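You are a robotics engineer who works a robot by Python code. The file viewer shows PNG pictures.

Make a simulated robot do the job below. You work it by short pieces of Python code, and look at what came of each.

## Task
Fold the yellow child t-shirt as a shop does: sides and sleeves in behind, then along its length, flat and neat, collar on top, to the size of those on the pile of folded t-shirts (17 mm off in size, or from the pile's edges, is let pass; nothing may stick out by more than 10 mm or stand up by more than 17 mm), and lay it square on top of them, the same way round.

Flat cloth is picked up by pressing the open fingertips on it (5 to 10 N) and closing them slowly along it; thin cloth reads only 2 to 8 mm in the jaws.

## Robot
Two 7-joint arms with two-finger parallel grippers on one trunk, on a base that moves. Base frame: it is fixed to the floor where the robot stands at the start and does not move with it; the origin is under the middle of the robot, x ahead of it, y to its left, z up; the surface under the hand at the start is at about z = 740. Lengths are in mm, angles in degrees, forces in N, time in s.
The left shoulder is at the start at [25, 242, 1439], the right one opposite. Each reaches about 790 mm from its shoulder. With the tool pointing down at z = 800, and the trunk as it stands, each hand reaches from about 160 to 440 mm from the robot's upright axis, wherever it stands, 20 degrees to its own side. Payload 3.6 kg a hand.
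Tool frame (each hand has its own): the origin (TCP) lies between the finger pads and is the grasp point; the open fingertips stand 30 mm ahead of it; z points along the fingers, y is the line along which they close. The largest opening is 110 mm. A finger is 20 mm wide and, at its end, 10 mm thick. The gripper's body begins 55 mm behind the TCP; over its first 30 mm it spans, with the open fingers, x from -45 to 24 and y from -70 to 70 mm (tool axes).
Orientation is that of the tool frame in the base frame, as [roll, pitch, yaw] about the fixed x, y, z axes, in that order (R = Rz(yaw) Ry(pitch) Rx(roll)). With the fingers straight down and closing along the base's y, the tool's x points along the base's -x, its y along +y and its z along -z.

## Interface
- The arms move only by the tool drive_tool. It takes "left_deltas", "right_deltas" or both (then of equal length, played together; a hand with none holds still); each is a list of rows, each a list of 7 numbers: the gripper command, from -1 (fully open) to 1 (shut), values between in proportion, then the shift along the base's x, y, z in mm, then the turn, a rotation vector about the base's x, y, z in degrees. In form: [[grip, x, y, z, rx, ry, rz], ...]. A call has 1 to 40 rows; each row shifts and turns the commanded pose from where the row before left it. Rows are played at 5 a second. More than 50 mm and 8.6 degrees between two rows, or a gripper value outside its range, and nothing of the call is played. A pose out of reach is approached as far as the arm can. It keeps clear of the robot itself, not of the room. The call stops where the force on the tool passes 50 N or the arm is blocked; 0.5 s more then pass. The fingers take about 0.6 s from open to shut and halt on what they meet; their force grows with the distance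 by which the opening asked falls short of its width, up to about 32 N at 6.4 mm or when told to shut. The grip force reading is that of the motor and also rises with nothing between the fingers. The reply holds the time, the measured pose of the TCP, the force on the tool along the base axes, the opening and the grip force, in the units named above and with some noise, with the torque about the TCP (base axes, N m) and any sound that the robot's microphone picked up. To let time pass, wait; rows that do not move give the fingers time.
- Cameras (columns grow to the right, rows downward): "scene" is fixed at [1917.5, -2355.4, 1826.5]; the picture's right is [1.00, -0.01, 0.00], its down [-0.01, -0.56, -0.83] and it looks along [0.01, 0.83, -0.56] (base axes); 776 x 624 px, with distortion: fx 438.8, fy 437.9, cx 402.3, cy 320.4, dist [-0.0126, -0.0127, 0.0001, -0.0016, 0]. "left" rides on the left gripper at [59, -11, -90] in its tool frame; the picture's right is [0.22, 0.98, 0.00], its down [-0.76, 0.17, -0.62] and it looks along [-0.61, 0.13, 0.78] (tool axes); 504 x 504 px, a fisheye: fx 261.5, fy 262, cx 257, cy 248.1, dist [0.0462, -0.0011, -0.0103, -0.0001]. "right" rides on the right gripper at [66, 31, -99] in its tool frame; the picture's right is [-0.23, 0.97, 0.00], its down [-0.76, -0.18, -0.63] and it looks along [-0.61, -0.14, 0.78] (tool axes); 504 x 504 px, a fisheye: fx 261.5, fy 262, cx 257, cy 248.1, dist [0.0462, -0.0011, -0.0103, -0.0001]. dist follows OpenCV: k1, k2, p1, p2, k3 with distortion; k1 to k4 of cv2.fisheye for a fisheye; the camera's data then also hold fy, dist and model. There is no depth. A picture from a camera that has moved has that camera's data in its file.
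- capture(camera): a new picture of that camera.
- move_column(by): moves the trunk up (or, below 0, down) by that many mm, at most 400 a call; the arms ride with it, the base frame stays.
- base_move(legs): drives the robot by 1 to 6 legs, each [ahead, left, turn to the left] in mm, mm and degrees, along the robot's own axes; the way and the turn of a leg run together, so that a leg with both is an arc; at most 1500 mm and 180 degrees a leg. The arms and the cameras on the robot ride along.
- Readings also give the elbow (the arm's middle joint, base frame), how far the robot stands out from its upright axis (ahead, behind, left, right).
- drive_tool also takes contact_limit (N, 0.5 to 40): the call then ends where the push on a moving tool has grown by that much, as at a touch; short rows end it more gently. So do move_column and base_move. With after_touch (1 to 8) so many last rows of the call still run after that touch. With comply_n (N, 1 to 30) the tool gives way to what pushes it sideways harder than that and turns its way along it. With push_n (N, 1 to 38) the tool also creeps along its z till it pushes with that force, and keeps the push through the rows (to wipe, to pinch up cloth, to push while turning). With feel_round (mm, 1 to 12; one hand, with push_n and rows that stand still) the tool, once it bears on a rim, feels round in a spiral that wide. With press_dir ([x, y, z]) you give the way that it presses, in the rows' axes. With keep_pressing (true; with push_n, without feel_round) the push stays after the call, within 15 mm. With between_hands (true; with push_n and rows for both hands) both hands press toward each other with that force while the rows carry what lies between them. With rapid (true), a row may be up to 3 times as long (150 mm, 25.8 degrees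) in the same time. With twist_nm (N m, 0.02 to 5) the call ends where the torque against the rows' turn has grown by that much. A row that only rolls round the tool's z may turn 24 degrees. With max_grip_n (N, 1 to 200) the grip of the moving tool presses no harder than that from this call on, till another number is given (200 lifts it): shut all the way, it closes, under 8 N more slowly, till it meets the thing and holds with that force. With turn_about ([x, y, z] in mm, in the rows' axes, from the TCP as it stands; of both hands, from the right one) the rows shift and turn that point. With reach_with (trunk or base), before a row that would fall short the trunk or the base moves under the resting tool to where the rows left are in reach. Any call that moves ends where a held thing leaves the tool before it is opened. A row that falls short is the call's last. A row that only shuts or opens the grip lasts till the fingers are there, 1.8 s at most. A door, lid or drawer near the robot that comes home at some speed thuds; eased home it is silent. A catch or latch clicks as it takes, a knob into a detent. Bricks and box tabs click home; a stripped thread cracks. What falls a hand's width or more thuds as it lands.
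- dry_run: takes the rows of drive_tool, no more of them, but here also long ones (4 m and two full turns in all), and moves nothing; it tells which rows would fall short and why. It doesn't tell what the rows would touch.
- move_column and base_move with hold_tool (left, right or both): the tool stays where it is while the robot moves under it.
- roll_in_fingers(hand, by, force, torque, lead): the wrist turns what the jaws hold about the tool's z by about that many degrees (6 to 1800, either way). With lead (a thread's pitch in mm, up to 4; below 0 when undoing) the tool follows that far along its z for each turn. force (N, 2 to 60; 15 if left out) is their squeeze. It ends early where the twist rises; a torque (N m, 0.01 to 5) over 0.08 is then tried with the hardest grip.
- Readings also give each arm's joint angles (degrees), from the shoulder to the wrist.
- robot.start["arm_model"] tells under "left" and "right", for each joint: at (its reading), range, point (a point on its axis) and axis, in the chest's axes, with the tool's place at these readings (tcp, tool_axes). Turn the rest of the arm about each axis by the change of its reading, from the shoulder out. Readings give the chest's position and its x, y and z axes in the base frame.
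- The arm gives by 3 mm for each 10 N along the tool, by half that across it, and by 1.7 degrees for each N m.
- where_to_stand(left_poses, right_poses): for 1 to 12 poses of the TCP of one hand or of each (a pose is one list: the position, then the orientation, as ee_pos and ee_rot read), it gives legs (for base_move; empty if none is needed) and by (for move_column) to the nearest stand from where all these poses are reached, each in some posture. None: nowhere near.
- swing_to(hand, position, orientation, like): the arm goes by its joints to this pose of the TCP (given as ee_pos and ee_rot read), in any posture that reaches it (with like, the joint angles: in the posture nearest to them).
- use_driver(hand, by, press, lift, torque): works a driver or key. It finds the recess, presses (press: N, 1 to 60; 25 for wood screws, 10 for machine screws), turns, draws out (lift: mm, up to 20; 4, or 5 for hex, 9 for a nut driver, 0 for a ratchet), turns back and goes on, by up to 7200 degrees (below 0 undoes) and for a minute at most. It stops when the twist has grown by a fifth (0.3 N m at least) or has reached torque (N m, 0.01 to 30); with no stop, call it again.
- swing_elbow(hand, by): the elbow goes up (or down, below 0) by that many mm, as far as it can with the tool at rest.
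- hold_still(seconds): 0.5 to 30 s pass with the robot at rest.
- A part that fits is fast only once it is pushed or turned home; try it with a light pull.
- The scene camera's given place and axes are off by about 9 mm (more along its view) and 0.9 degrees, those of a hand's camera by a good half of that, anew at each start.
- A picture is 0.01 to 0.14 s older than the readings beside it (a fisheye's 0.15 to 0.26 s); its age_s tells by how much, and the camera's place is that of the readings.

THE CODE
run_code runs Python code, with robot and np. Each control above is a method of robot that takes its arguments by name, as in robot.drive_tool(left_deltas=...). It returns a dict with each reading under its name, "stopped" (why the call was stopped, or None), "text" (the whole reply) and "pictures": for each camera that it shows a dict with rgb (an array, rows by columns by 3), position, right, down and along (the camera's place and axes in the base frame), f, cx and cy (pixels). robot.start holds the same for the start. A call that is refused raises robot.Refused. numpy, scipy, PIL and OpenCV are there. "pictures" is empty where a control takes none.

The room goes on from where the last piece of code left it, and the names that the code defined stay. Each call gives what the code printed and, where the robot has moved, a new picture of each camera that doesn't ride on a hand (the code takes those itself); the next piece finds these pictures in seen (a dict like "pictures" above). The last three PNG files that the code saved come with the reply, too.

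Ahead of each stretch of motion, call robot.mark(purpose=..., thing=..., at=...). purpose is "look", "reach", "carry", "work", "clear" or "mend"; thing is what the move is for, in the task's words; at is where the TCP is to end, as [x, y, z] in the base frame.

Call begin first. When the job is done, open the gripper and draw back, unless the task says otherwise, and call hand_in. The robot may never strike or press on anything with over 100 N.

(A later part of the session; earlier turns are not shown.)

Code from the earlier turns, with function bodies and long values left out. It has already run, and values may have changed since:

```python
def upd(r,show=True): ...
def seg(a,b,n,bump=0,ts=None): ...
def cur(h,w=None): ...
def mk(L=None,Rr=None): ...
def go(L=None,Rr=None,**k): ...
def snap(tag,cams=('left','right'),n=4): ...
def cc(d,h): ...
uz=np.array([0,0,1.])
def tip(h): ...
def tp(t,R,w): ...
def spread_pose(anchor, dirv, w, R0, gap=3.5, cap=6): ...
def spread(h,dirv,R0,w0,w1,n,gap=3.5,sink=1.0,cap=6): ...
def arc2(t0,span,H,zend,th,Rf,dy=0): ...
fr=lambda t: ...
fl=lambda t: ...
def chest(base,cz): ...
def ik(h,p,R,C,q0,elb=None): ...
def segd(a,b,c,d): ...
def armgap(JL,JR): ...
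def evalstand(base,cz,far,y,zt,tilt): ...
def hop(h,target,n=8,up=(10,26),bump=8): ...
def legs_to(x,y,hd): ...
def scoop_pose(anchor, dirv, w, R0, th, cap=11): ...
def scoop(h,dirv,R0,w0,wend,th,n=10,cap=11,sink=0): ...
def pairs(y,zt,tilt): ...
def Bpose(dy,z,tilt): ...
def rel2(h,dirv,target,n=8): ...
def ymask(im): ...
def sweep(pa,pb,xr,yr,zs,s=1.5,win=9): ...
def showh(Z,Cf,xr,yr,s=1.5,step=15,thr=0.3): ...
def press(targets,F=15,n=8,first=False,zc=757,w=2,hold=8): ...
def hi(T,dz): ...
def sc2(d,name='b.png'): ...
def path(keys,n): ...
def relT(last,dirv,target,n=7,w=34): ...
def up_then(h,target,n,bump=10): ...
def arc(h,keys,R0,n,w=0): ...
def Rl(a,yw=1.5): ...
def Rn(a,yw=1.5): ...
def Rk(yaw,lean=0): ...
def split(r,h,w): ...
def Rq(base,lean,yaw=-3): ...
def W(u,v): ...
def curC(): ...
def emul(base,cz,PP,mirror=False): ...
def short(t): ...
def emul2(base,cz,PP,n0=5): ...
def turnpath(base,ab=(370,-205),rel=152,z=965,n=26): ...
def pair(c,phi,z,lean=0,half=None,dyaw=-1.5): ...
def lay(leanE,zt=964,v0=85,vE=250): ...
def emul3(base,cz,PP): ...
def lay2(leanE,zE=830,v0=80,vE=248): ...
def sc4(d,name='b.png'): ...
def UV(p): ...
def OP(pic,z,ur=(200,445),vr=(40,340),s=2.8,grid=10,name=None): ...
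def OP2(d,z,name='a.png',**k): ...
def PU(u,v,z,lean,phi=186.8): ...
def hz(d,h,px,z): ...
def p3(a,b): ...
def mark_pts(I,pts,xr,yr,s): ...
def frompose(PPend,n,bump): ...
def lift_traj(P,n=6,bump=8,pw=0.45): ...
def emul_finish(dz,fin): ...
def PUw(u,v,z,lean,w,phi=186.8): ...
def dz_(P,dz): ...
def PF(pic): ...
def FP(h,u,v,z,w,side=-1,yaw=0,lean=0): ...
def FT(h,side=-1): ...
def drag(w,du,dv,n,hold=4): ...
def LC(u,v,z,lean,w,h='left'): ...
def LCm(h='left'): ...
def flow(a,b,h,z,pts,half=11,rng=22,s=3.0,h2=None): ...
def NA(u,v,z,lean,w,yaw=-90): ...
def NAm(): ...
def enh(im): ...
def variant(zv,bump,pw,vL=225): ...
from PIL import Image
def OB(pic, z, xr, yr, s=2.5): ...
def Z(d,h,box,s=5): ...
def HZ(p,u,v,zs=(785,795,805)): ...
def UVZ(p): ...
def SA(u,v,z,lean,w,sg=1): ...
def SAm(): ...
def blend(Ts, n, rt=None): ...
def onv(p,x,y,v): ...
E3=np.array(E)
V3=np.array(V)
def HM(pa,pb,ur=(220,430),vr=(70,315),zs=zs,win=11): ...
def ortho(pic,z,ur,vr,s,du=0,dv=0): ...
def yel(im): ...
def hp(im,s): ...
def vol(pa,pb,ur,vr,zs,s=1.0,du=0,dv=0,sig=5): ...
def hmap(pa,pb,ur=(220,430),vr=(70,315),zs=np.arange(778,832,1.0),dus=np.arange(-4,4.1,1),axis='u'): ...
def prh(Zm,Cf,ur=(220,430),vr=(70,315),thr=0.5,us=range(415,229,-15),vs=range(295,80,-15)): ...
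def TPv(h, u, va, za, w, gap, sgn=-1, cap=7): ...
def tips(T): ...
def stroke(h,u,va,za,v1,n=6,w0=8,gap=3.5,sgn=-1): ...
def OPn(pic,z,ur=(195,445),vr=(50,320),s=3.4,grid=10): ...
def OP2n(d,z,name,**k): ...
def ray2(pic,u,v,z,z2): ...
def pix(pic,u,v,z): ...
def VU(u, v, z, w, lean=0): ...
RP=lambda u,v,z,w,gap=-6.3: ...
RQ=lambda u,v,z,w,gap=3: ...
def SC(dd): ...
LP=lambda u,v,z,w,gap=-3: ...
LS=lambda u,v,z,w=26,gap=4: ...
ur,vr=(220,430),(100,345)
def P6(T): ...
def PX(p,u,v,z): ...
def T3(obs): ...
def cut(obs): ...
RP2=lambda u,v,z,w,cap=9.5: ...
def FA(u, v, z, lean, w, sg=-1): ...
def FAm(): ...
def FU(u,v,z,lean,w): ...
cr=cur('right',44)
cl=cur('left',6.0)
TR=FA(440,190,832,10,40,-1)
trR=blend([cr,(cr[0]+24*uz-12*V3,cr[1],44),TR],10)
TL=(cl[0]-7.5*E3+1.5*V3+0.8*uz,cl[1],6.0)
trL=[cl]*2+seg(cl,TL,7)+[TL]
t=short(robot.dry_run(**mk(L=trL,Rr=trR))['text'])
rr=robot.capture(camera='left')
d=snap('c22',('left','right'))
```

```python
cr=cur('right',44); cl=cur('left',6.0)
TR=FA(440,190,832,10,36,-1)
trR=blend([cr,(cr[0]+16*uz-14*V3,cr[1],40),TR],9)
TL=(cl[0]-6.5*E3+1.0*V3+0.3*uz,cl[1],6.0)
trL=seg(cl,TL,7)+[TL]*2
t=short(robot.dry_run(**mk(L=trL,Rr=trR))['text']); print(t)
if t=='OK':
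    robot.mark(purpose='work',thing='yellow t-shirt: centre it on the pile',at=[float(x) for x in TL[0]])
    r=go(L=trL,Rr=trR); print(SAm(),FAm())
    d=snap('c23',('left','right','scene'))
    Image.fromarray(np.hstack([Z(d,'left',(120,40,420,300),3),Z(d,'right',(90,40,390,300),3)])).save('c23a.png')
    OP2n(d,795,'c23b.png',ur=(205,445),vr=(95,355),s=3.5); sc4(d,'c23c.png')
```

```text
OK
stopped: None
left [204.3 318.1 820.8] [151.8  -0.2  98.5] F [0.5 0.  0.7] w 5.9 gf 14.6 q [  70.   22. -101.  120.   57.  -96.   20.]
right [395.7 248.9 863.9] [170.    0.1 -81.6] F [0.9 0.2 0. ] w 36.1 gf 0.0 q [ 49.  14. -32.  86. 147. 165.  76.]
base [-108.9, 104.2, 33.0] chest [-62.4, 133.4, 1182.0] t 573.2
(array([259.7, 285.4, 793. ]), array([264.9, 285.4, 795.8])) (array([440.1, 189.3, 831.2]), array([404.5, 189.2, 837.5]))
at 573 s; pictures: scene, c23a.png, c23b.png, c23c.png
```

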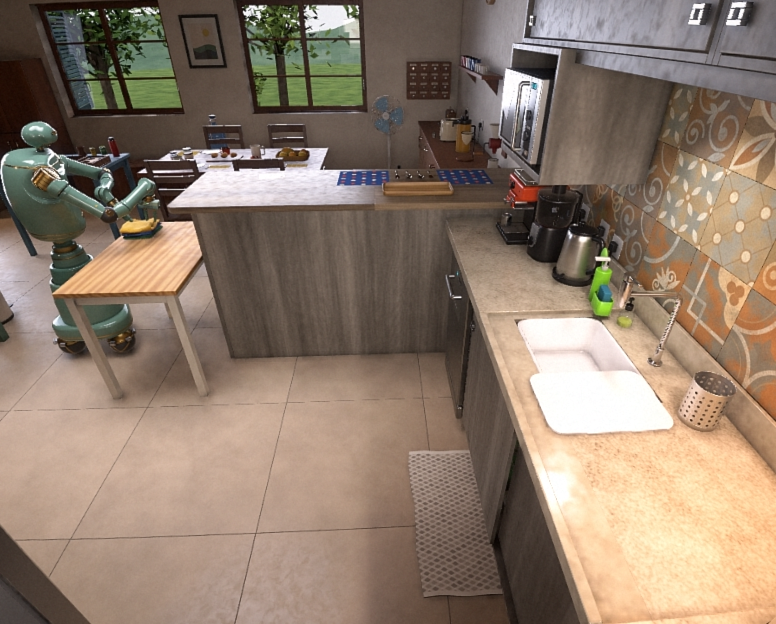

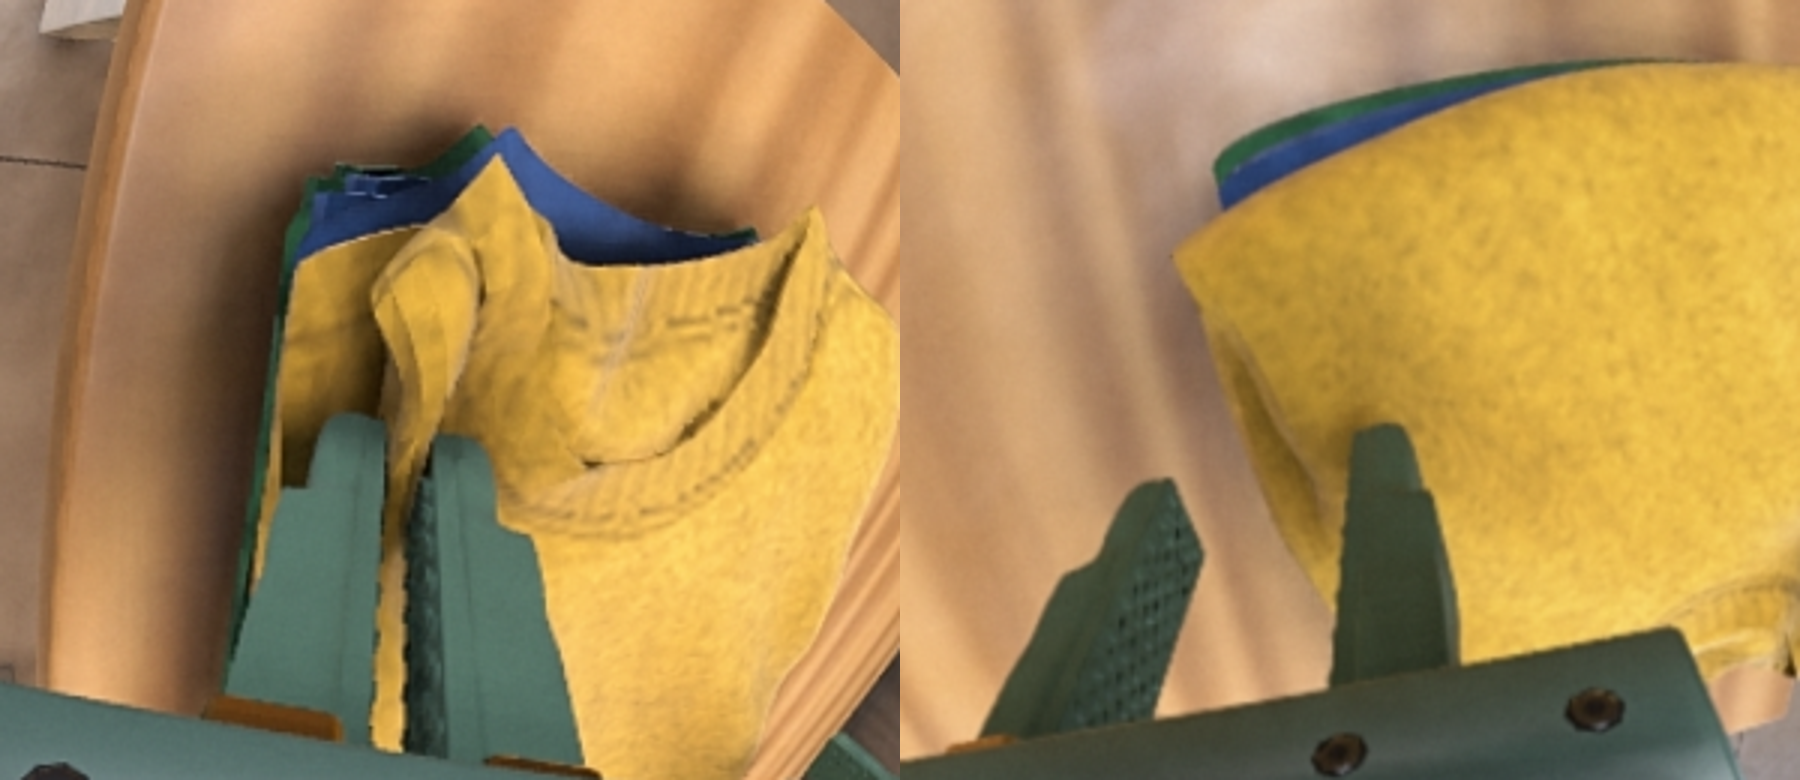

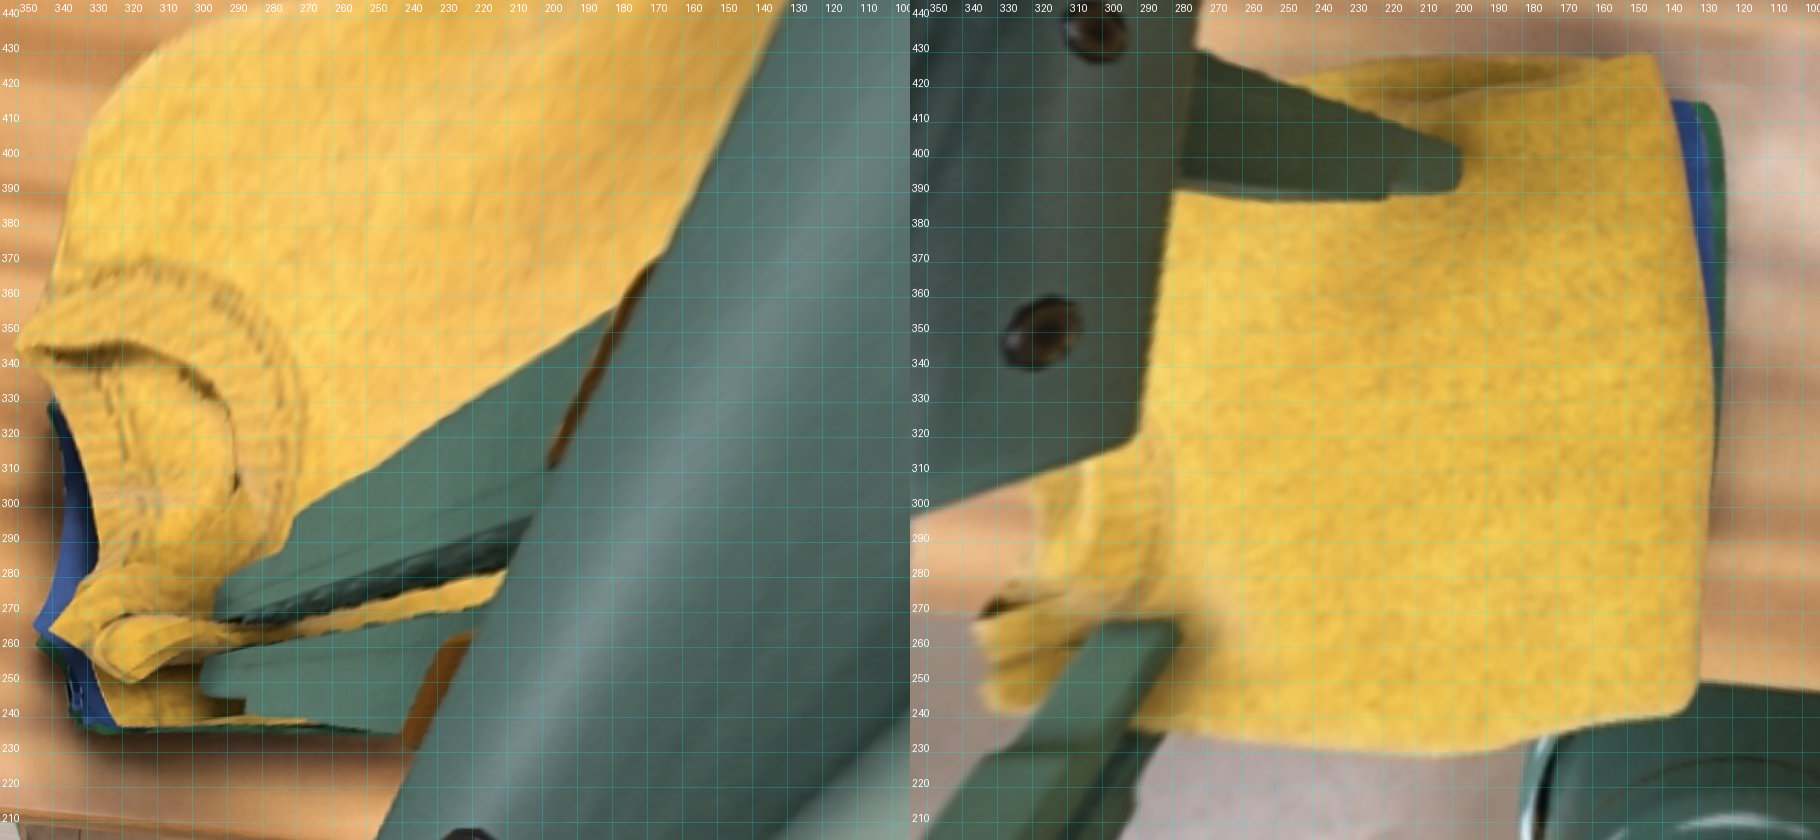

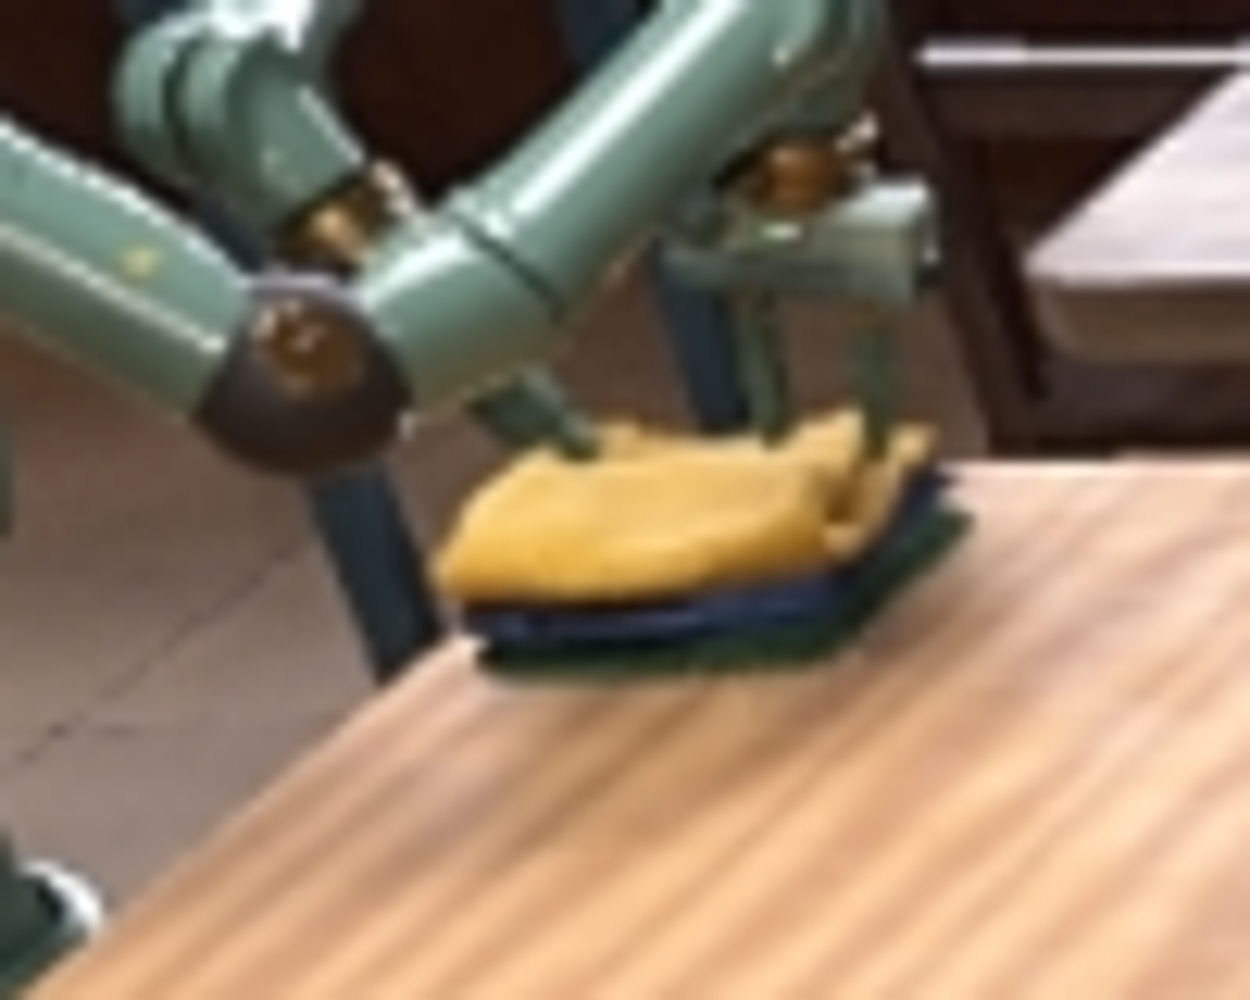

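```python
def DG(u,v,z,ang,lean,w,sg=1):
    # (u,v,z): inner tip edge of the dragging finger; its pad faces direction ang (deg from +u), the hand leans that way
    a=np.radians(lean); dd=np.cos(np.radians(ang))*E3+np.sin(np.radians(ang))*V3
    f=-np.sin(a)*dd-np.cos(a)*uz; c=np.cos(a)*dd-np.sin(a)*uz
    x=sg*np.cross(uz,dd); y=np.cross(f,x); R=np.c_[x,y,f]
    return (np.r_[W(u,v)[:2],z]+c*w/2-30*f,R,w)
ang=-120
T=DG(405,161,818,ang,13,56)
tr=blend([cur('right',36),DG(407,170,840,ang-20,5,50),T],12)
rows=np.array(mk(Rr=tr)['right_deltas']); print(np.linalg.norm(rows[:,1:4],axis=1).max(),np.linalg.norm(rows[:,4:],axis=1).max())
ex=seg(T,DG(405,161,789,ang,13,56),3)+seg(DG(405,161,789,ang,13,56),DG(396,146,789,ang,13,56),3)
t=short(robot.dry_run(**mk(Rr=tr+ex))['text']); print(t); print([tips(x) for x in (tr+ex)[::2]])
if t=='OK':
    robot.mark(purpose='reach',thing='yellow t-shirt: far corner of the fold',at=[float(x) for x in DG(405,161,790,ang,13,56)[0]])
    r=go(Rr=tr)
    d=snap('c24',('left','right'))
    Image.fromarray(np.hstack([Z(d,'right',(30,40,400,300),2),OPn(cc(d,'right'),795,ur=(285,445),vr=(95,355),s=3.25)])).save('c24a.png')
```

```text
9.167320996485893 6.870275120498704
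OK
[[[440.9, 187.8, 831.4], [394.4, 185.3, 838.7]], [[429.9, 183.7, 834.1], [380.6, 173.0, 839.0]], [[418.7, 179.1, 837.0], [368.7, 156.6, 837.9]], [[411.6, 174.3, 839.8], [364.6, 138.8, 835.7]], [[408.5, 170.1, 836.0], [367.4, 123.6, 826.8]], [[407.3, 166.5, 823.5], [372.7, 112.9, 810.1]], [[407.4, 165.2, 810.5], [375.3, 109.5, 795.7]], [[407.4, 165.2, 790.1], [375.3, 109.5, 775.3]], [[401.1, 154.7, 790.1], [368.9, 99.0, 775.3]]]
stopped: None
left [204.2 318.  821. ] [151.8  -0.2  98.5] F [0.5 0.2 0.7] w 5.9 gf 15.0 q [  70.   22. -101.  120.   57.  -96.   20.]
right [364.8 186.9 841.3] [-167.    -0.1  -22. ] F [ 0.6  0.2 -0.2] w 56.0 gf 0.1 q [ 24.  19. -20. 116. 154. 140.  32.]
base [-108.9, 104.2, 33.0] chest [-62.7, 133.3, 1181.8] t 576.2
at 576 s; pictures: scene, c24a.png
```

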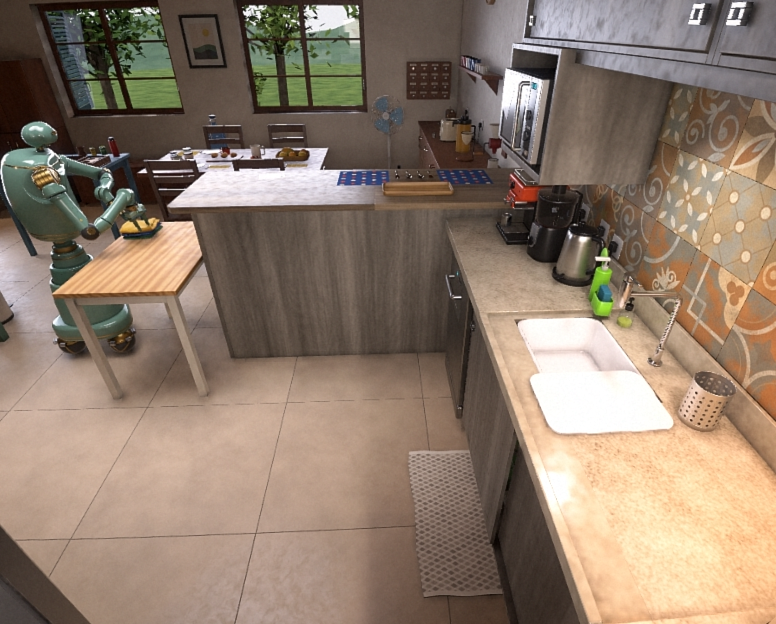

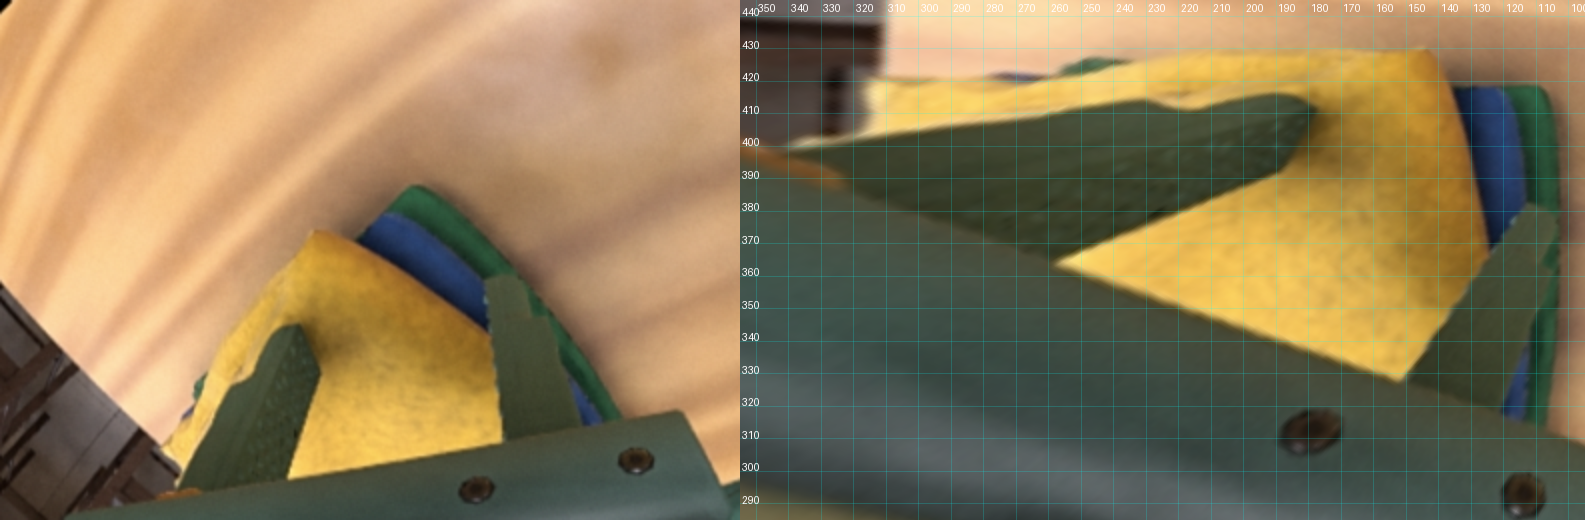

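```python
robot.mark(purpose='work',thing='yellow t-shirt: draw the far corner of the fold into place',at=[float(x) for x in DG(396,147,789,ang,13,64)[0]])
r=go(Rr=seg(cur('right',56),DG(405,161,790.5,ang,13,64),6))
print(tips(cur('right')))
if r['right_contact_force'][2]<7:
    r=upd(robot.drive_tool(right_deltas=drag(64,-9,-14,8,hold=2),push_n=4.0))
print(tips(cur('right')))
d=snap('c25',('left','right','scene'))
Image.fromarray(np.hstack([Z(d,'right',(30,40,400,300),2),OPn(cc(d,'right'),793,ur=(285,445),vr=(95,355),s=3.25)])).save('c25a.png')
Image.fromarray(np.hstack([Z(d,'left',(120,40,420,300),3),OPn(cc(d,'left'),793,ur=(215,425),vr=(205,365),s=780/210)[:780]])).save('c25b.png'); sc4(d,'c25c.png')
```

```text
stopped: None
left [204.2 318.  820.9] [151.7  -0.2  98.5] F [0.2 0.  0.3] w 5.9 gf 15.2 q [  70.   22. -101.  120.   57.  -96.   20.]
right [364.  182.6 814.5] [-166.7    0.   -21.5] F [0.6 1.2 4.4] w 64.4 gf 0.9 q [ 18.  12. -14. 114. 148. 136.  24.]
base [-108.9, 104.2, 33.0] chest [-62.8, 133.3, 1181.6] t 577.9
[[408.0, 165.5, 793.9], [372.0, 102.7, 776.7]]
stopped: None
left [204.1 318.1 821. ] [151.7  -0.1  98.5] F [0.5 0.1 0.5] w 5.9 gf 15.4 q [  70.   22. -101.  120.   57.  -96.   20.]
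right [356.8 169.  813.3] [-166.4   -0.1  -21.5] F [2.1 3.5 5.3] w 64.7 gf 2.3 q [ 15.  13. -12. 117. 148. 136.  24.]
base [-108.9, 104.2, 33.0] chest [-62.9, 133.5, 1181.5] t 580.2
[[399.0, 153.3, 792.9], [363.0, 90.3, 775.4]]
at 580 s; pictures: scene, c25a.png, c25b.png, c25c.png
```

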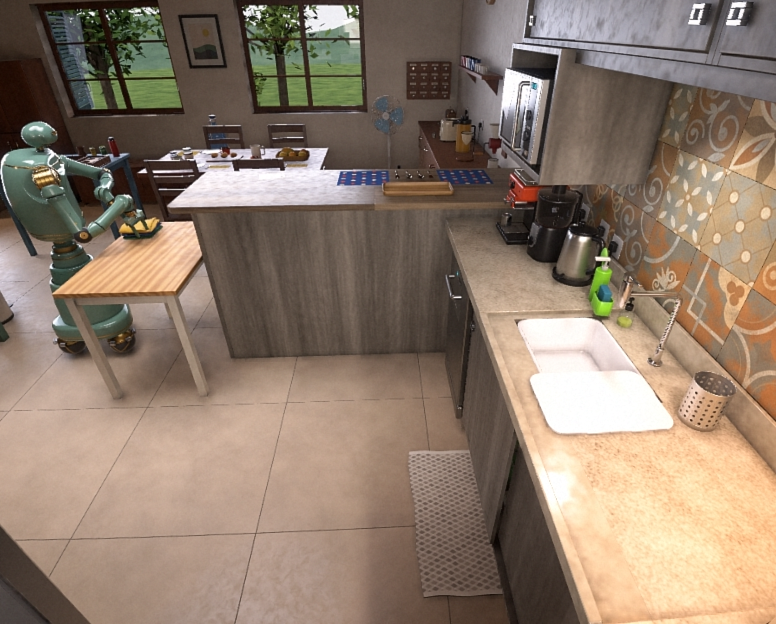

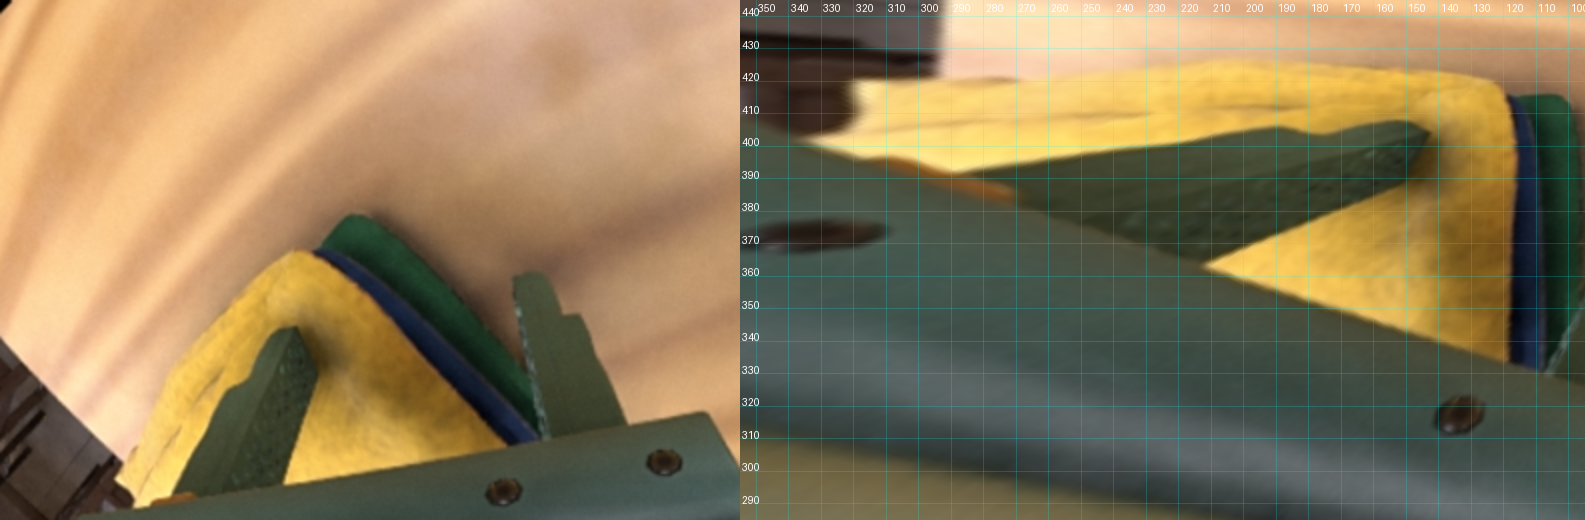

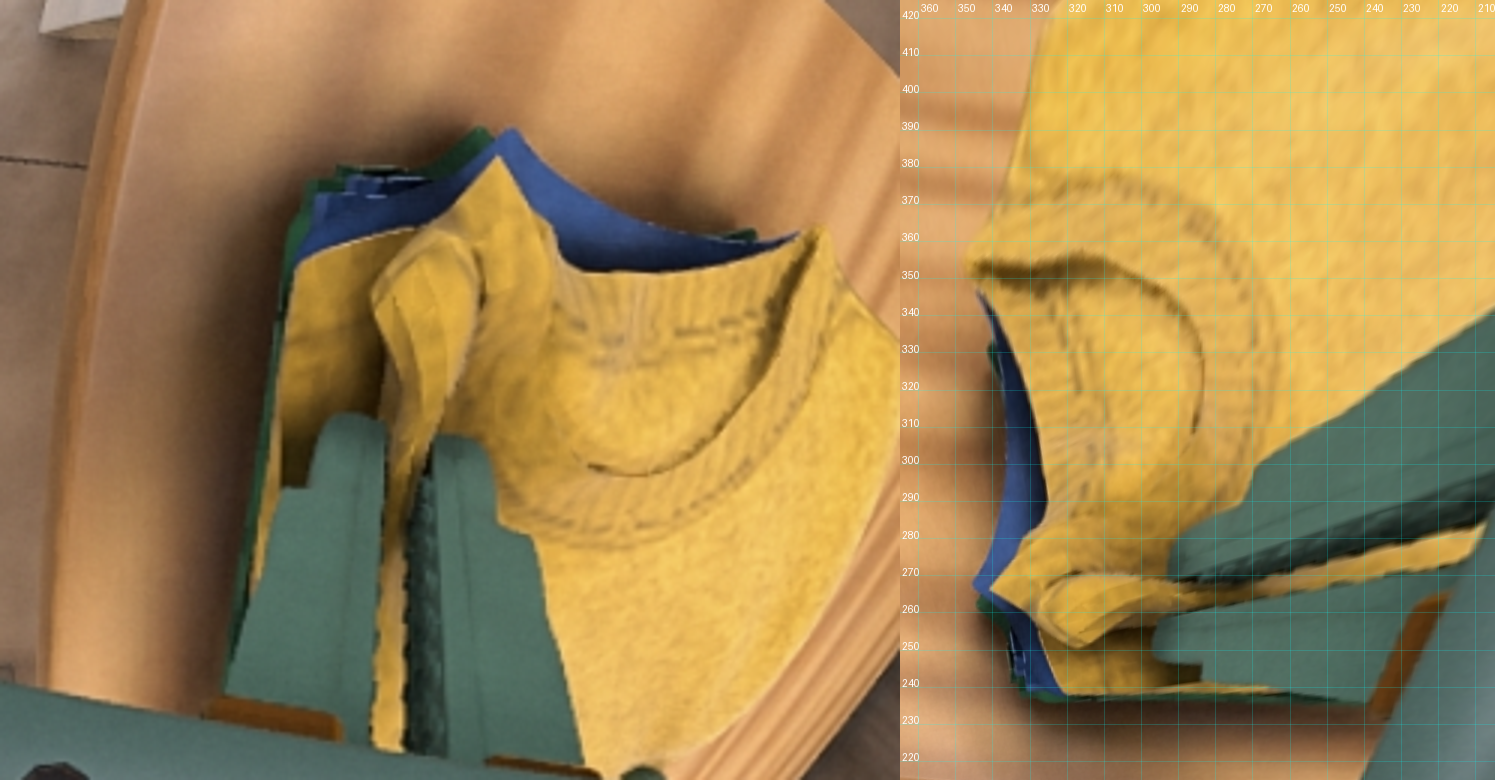

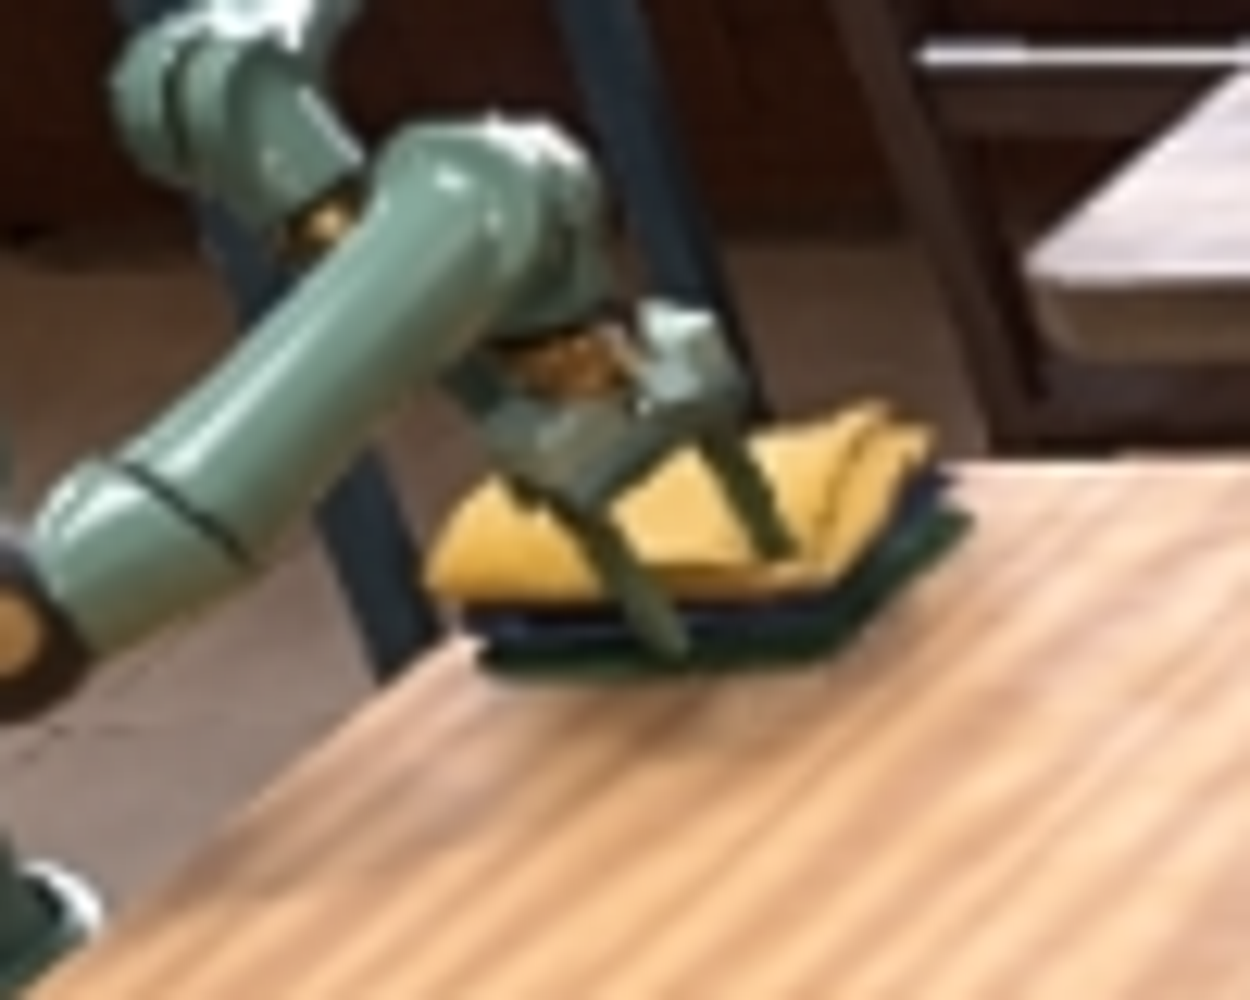

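```python
cr=cur('right',64)
P1=FA(425,235,845,4,44,-1); P2=FA(425,275,845,8,50,-1)
tr=blend([cr,(cr[0]+14*uz+1.5*V3,cr[1],64),DG(403,170,835,-130,8,56),P1],15)
rows=np.array(mk(Rr=tr)['right_deltas']); print(np.linalg.norm(rows[:,1:4],axis=1).max(),np.linalg.norm(rows[:,4:],axis=1).max())
t=short(robot.dry_run(**mk(Rr=tr+seg(P1,P2,4)))['text']); print(t); print([tips(x) for x in tr[::2]])
if t=='OK':
    robot.mark(purpose='reach',thing='yellow t-shirt: far shoulder',at=[float(x) for x in P2[0]])
    r=go(Rr=tr); dA=snap('c26',('right',))
    r=go(Rr=seg(cur('right',44),P2,4)); d=snap('c27',('left','right','scene'))
    Image.fromarray(np.hstack([OPn(cc(x,'right'),798,ur=(205,445),vr=(95,355),s=3.5) for x in (dA,d)])).save('c27a.png')
    sc4(d,'c27c.png')
    Zm,Cf=hmap(cc(dA,'right'),cc(d,'right'),ur,vr); prh(Zm,Cf,ur,vr,us=range(415,234,-12),vs=range(337,110,-12))
```

```text
14.623213974421025 6.1969318755403116
OK
[[[398.8, 153.7, 801.6], [363.1, 91.3, 784.2]], [[401.5, 158.9, 820.6], [362.5, 100.1, 806.1]], [[406.1, 173.4, 835.6], [364.1, 123.2, 826.3]], [[412.7, 187.0, 840.1], [364.2, 148.4, 834.3]], [[418.7, 201.1, 843.2], [366.2, 174.9, 840.8]], [[423.6, 214.8, 844.8], [369.6, 199.9, 845.1]], [[427.5, 226.7, 845.0], [373.3, 220.9, 847.5]], [[430.0, 235.0, 844.7], [376.1, 235.0, 848.4]]]
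stopped: None
left [204.3 317.9 820.9] [151.8  -0.2  98.4] F [0.2 0.2 0.6] w 5.9 gf 15.2 q [  70.   22. -101.  120.   57.  -96.   20.]
right [366.6 289.5 874. ] [175.4   0.1 -81.6] F [ 0.7 -0.2 -0.1] w 44.2 gf 0.0 q [ 49.   8. -35.  88. 141. 165.  81.]
base [-108.9, 104.2, 33.0] chest [-62.5, 133.4, 1181.5] t 583.7
stopped: None
left [204.2 318.1 820.8] [151.8  -0.1  98.4] F [0.  0.3 0.3] w 5.9 gf 15.1 q [  70.   22. -101.  120.   57.  -96.   20.]
right [360.5 330.9 877.5] [171.9  -0.2 -82. ] F [0.7 0.  0. ] w 50.1 gf 0.1 q [ 53.  -0. -33.  76. 139. 163.  81.]
base [-108.9, 104.2, 33.0] chest [-62.6, 133.7, 1181.5] t 584.9
offset 0.0 [  934.  1285.  3320.  9471. 14069. 12111.  5826.  2019.  1225.]
      337  325  313  301  289  277  265  253  241  229  217  205  193  181  169  157  145  133  121
 415    .    .  791  792  788  795    .  778  780  797  800  805  804  804  802  800  802    .    .
 403    .    .  787  795    .    .    .    .  808  808  807  807  807  806  801  798    .    .    .
 391    .    .    .    .    .    .    .    .  806  804  805  804  804  801  798  796    .    .    .
 379    .    .    .    .    .    .    .    .    .  799  801  800  797  796  795    .    .    .    .
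 367    .    .    .    .    .    .    .    .    .  796  796  794  793  794  794    .    .    .    .
 355    .    .    .  795  799  798  796  795  794  794  793  793  793  793  791    .    .    .    .
 343    .  786  792  796  797  797  796  794  793  792  792  793  793  792  788    .    .    .    .
 331    .    .  786  794  796  796  794  794  793  792  792  792  792  791    .    .    .    .    .
 319    .    .    .  793  795  795  794  794  793  793  792  792  792  792    .    .    .    .    .
 307    .  782    .  794  794  795  795  794  794  793  794  795  797  797    .    .    .    .    .
 295    .  781  793  794  794  794  795  797  798  799  800  801  802  802    .    .    .    .    .
 283    .  784  797  798  795  793  796  800  802  803  803  803  803  803    .    .    .    .    .
 271    .  796  796  791  793  792  794  801  804  804  804  803  803  803    .    .    .    .    .
 259  782  798  796    .    .  789  797  805  807  807  807  806  807  806    .    .    .    .    .
 247  780  787    .    .    .  796  801  803  806  807  809  807  809  809    .    .    .    .    .
 235    .    .    .    .    .    .    .    .    .    .    .    .  798  795  786    .    .    .    .
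at 585 s; pictures: scene, c27a.png, c27c.png
```

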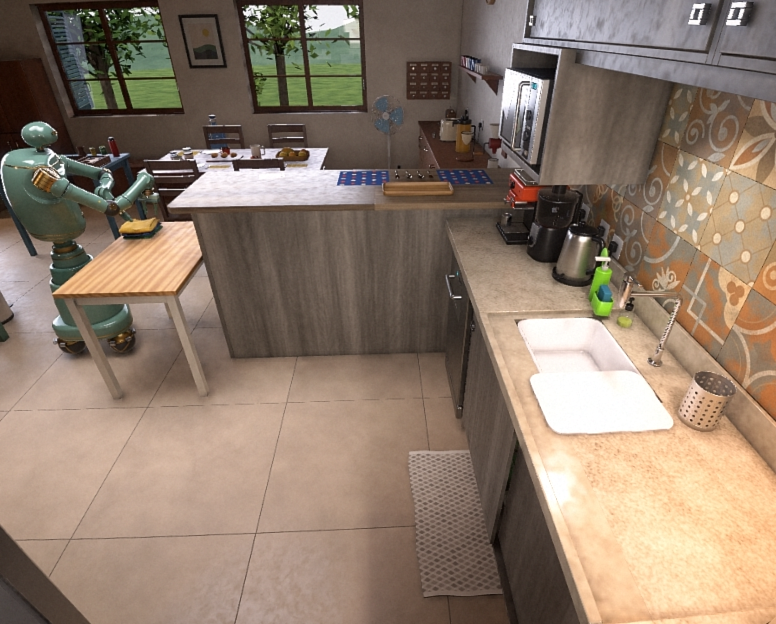

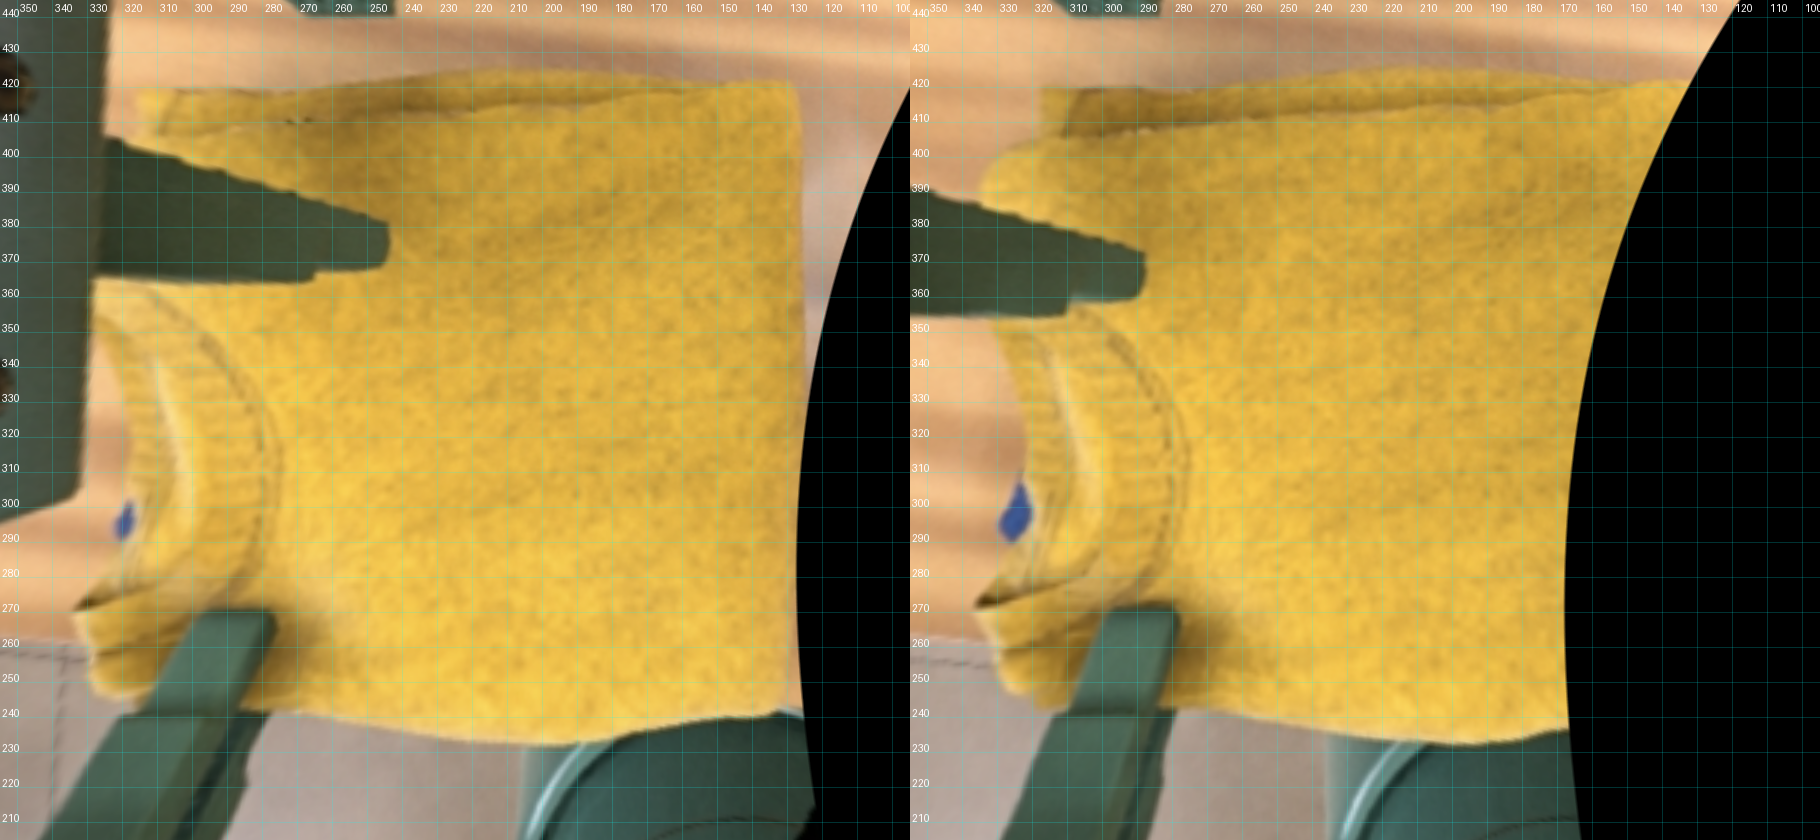

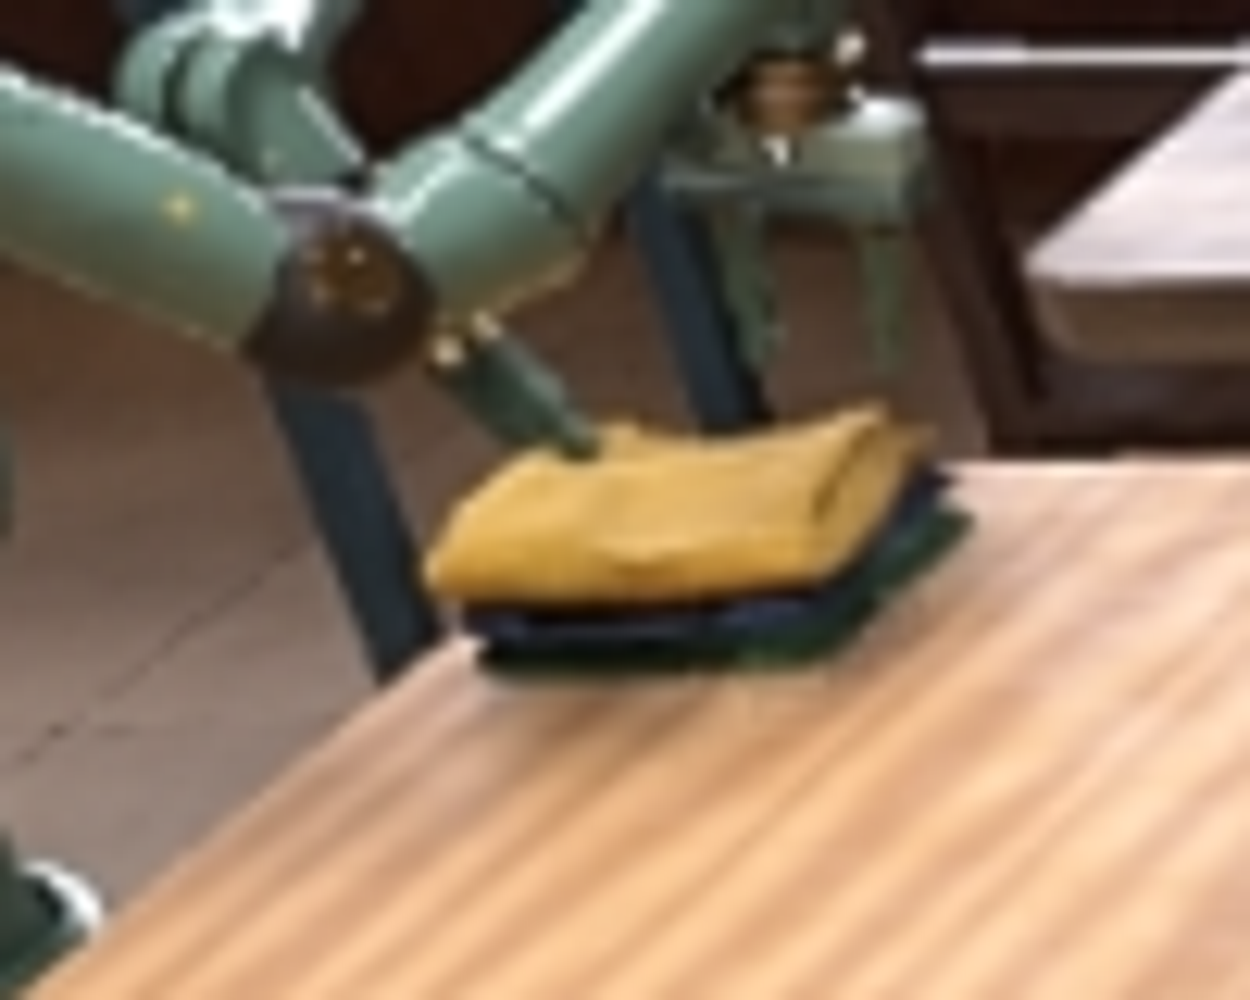

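```python
trL=[SA(259.7,285.4,z,28,w,1) for z,w in ((791.5,10),(790.5,15),(790.1,21),(790.1,27),(790.1,33))]
K=[cur('right',50),FU(381,292,815,13,56),FU(383,296,797,14,56),FU(385,297,792,14,56)]
trR=blend(K,9)+seg(K[-1],FU(395,297,791.5,14,56),5)
trL+=[trL[-1]]*(len(trR)-len(trL))
t=short(robot.dry_run(**mk(L=trL,Rr=trR))['text']); print(t)
if t=='OK':
    robot.mark(purpose='work',thing='yellow t-shirt: smooth the far shoulder outward',at=[float(x) for x in trR[-1][0]])
    r=go(L=trL,Rr=trR); print(SAm(),FAm())
    d=snap('c28',('left','right','scene'))
    Image.fromarray(np.hstack([Z(d,'left',(120,40,420,300),3),Z(d,'right',(70,20,370,280),3)])).save('c28a.png')
    OP2n(d,793,'c28b.png',ur=(205,445),vr=(105,365),s=3.5); sc4(d,'c28c.png')
```

```text
OK
stopped: None
left [215.6 319.5 824.4] [151.9  -0.1  98.4] F [-0.6  0.3  2.2] w 33.3 gf 0.1 q [  70.   21. -100.  118.   58.  -96.   19.]
right [381.5 355.6 816.1] [165.8   0.3 -81.8] F [-1.5 -0.2  2.4] w 56.3 gf 1.1 q [ 56. -12. -15.  49. 142. 137.  85.]
base [-108.9, 104.2, 33.0] chest [-62.7, 133.4, 1181.3] t 588.0
(array([258.9, 285.1, 790.1]), array([288.3, 285.1, 805.8])) (array([448.8, 297. , 780.1]), array([394.2, 297. , 793.9]))
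at 588 s; pictures: scene, c28a.png, c28b.png, c28c.png
```

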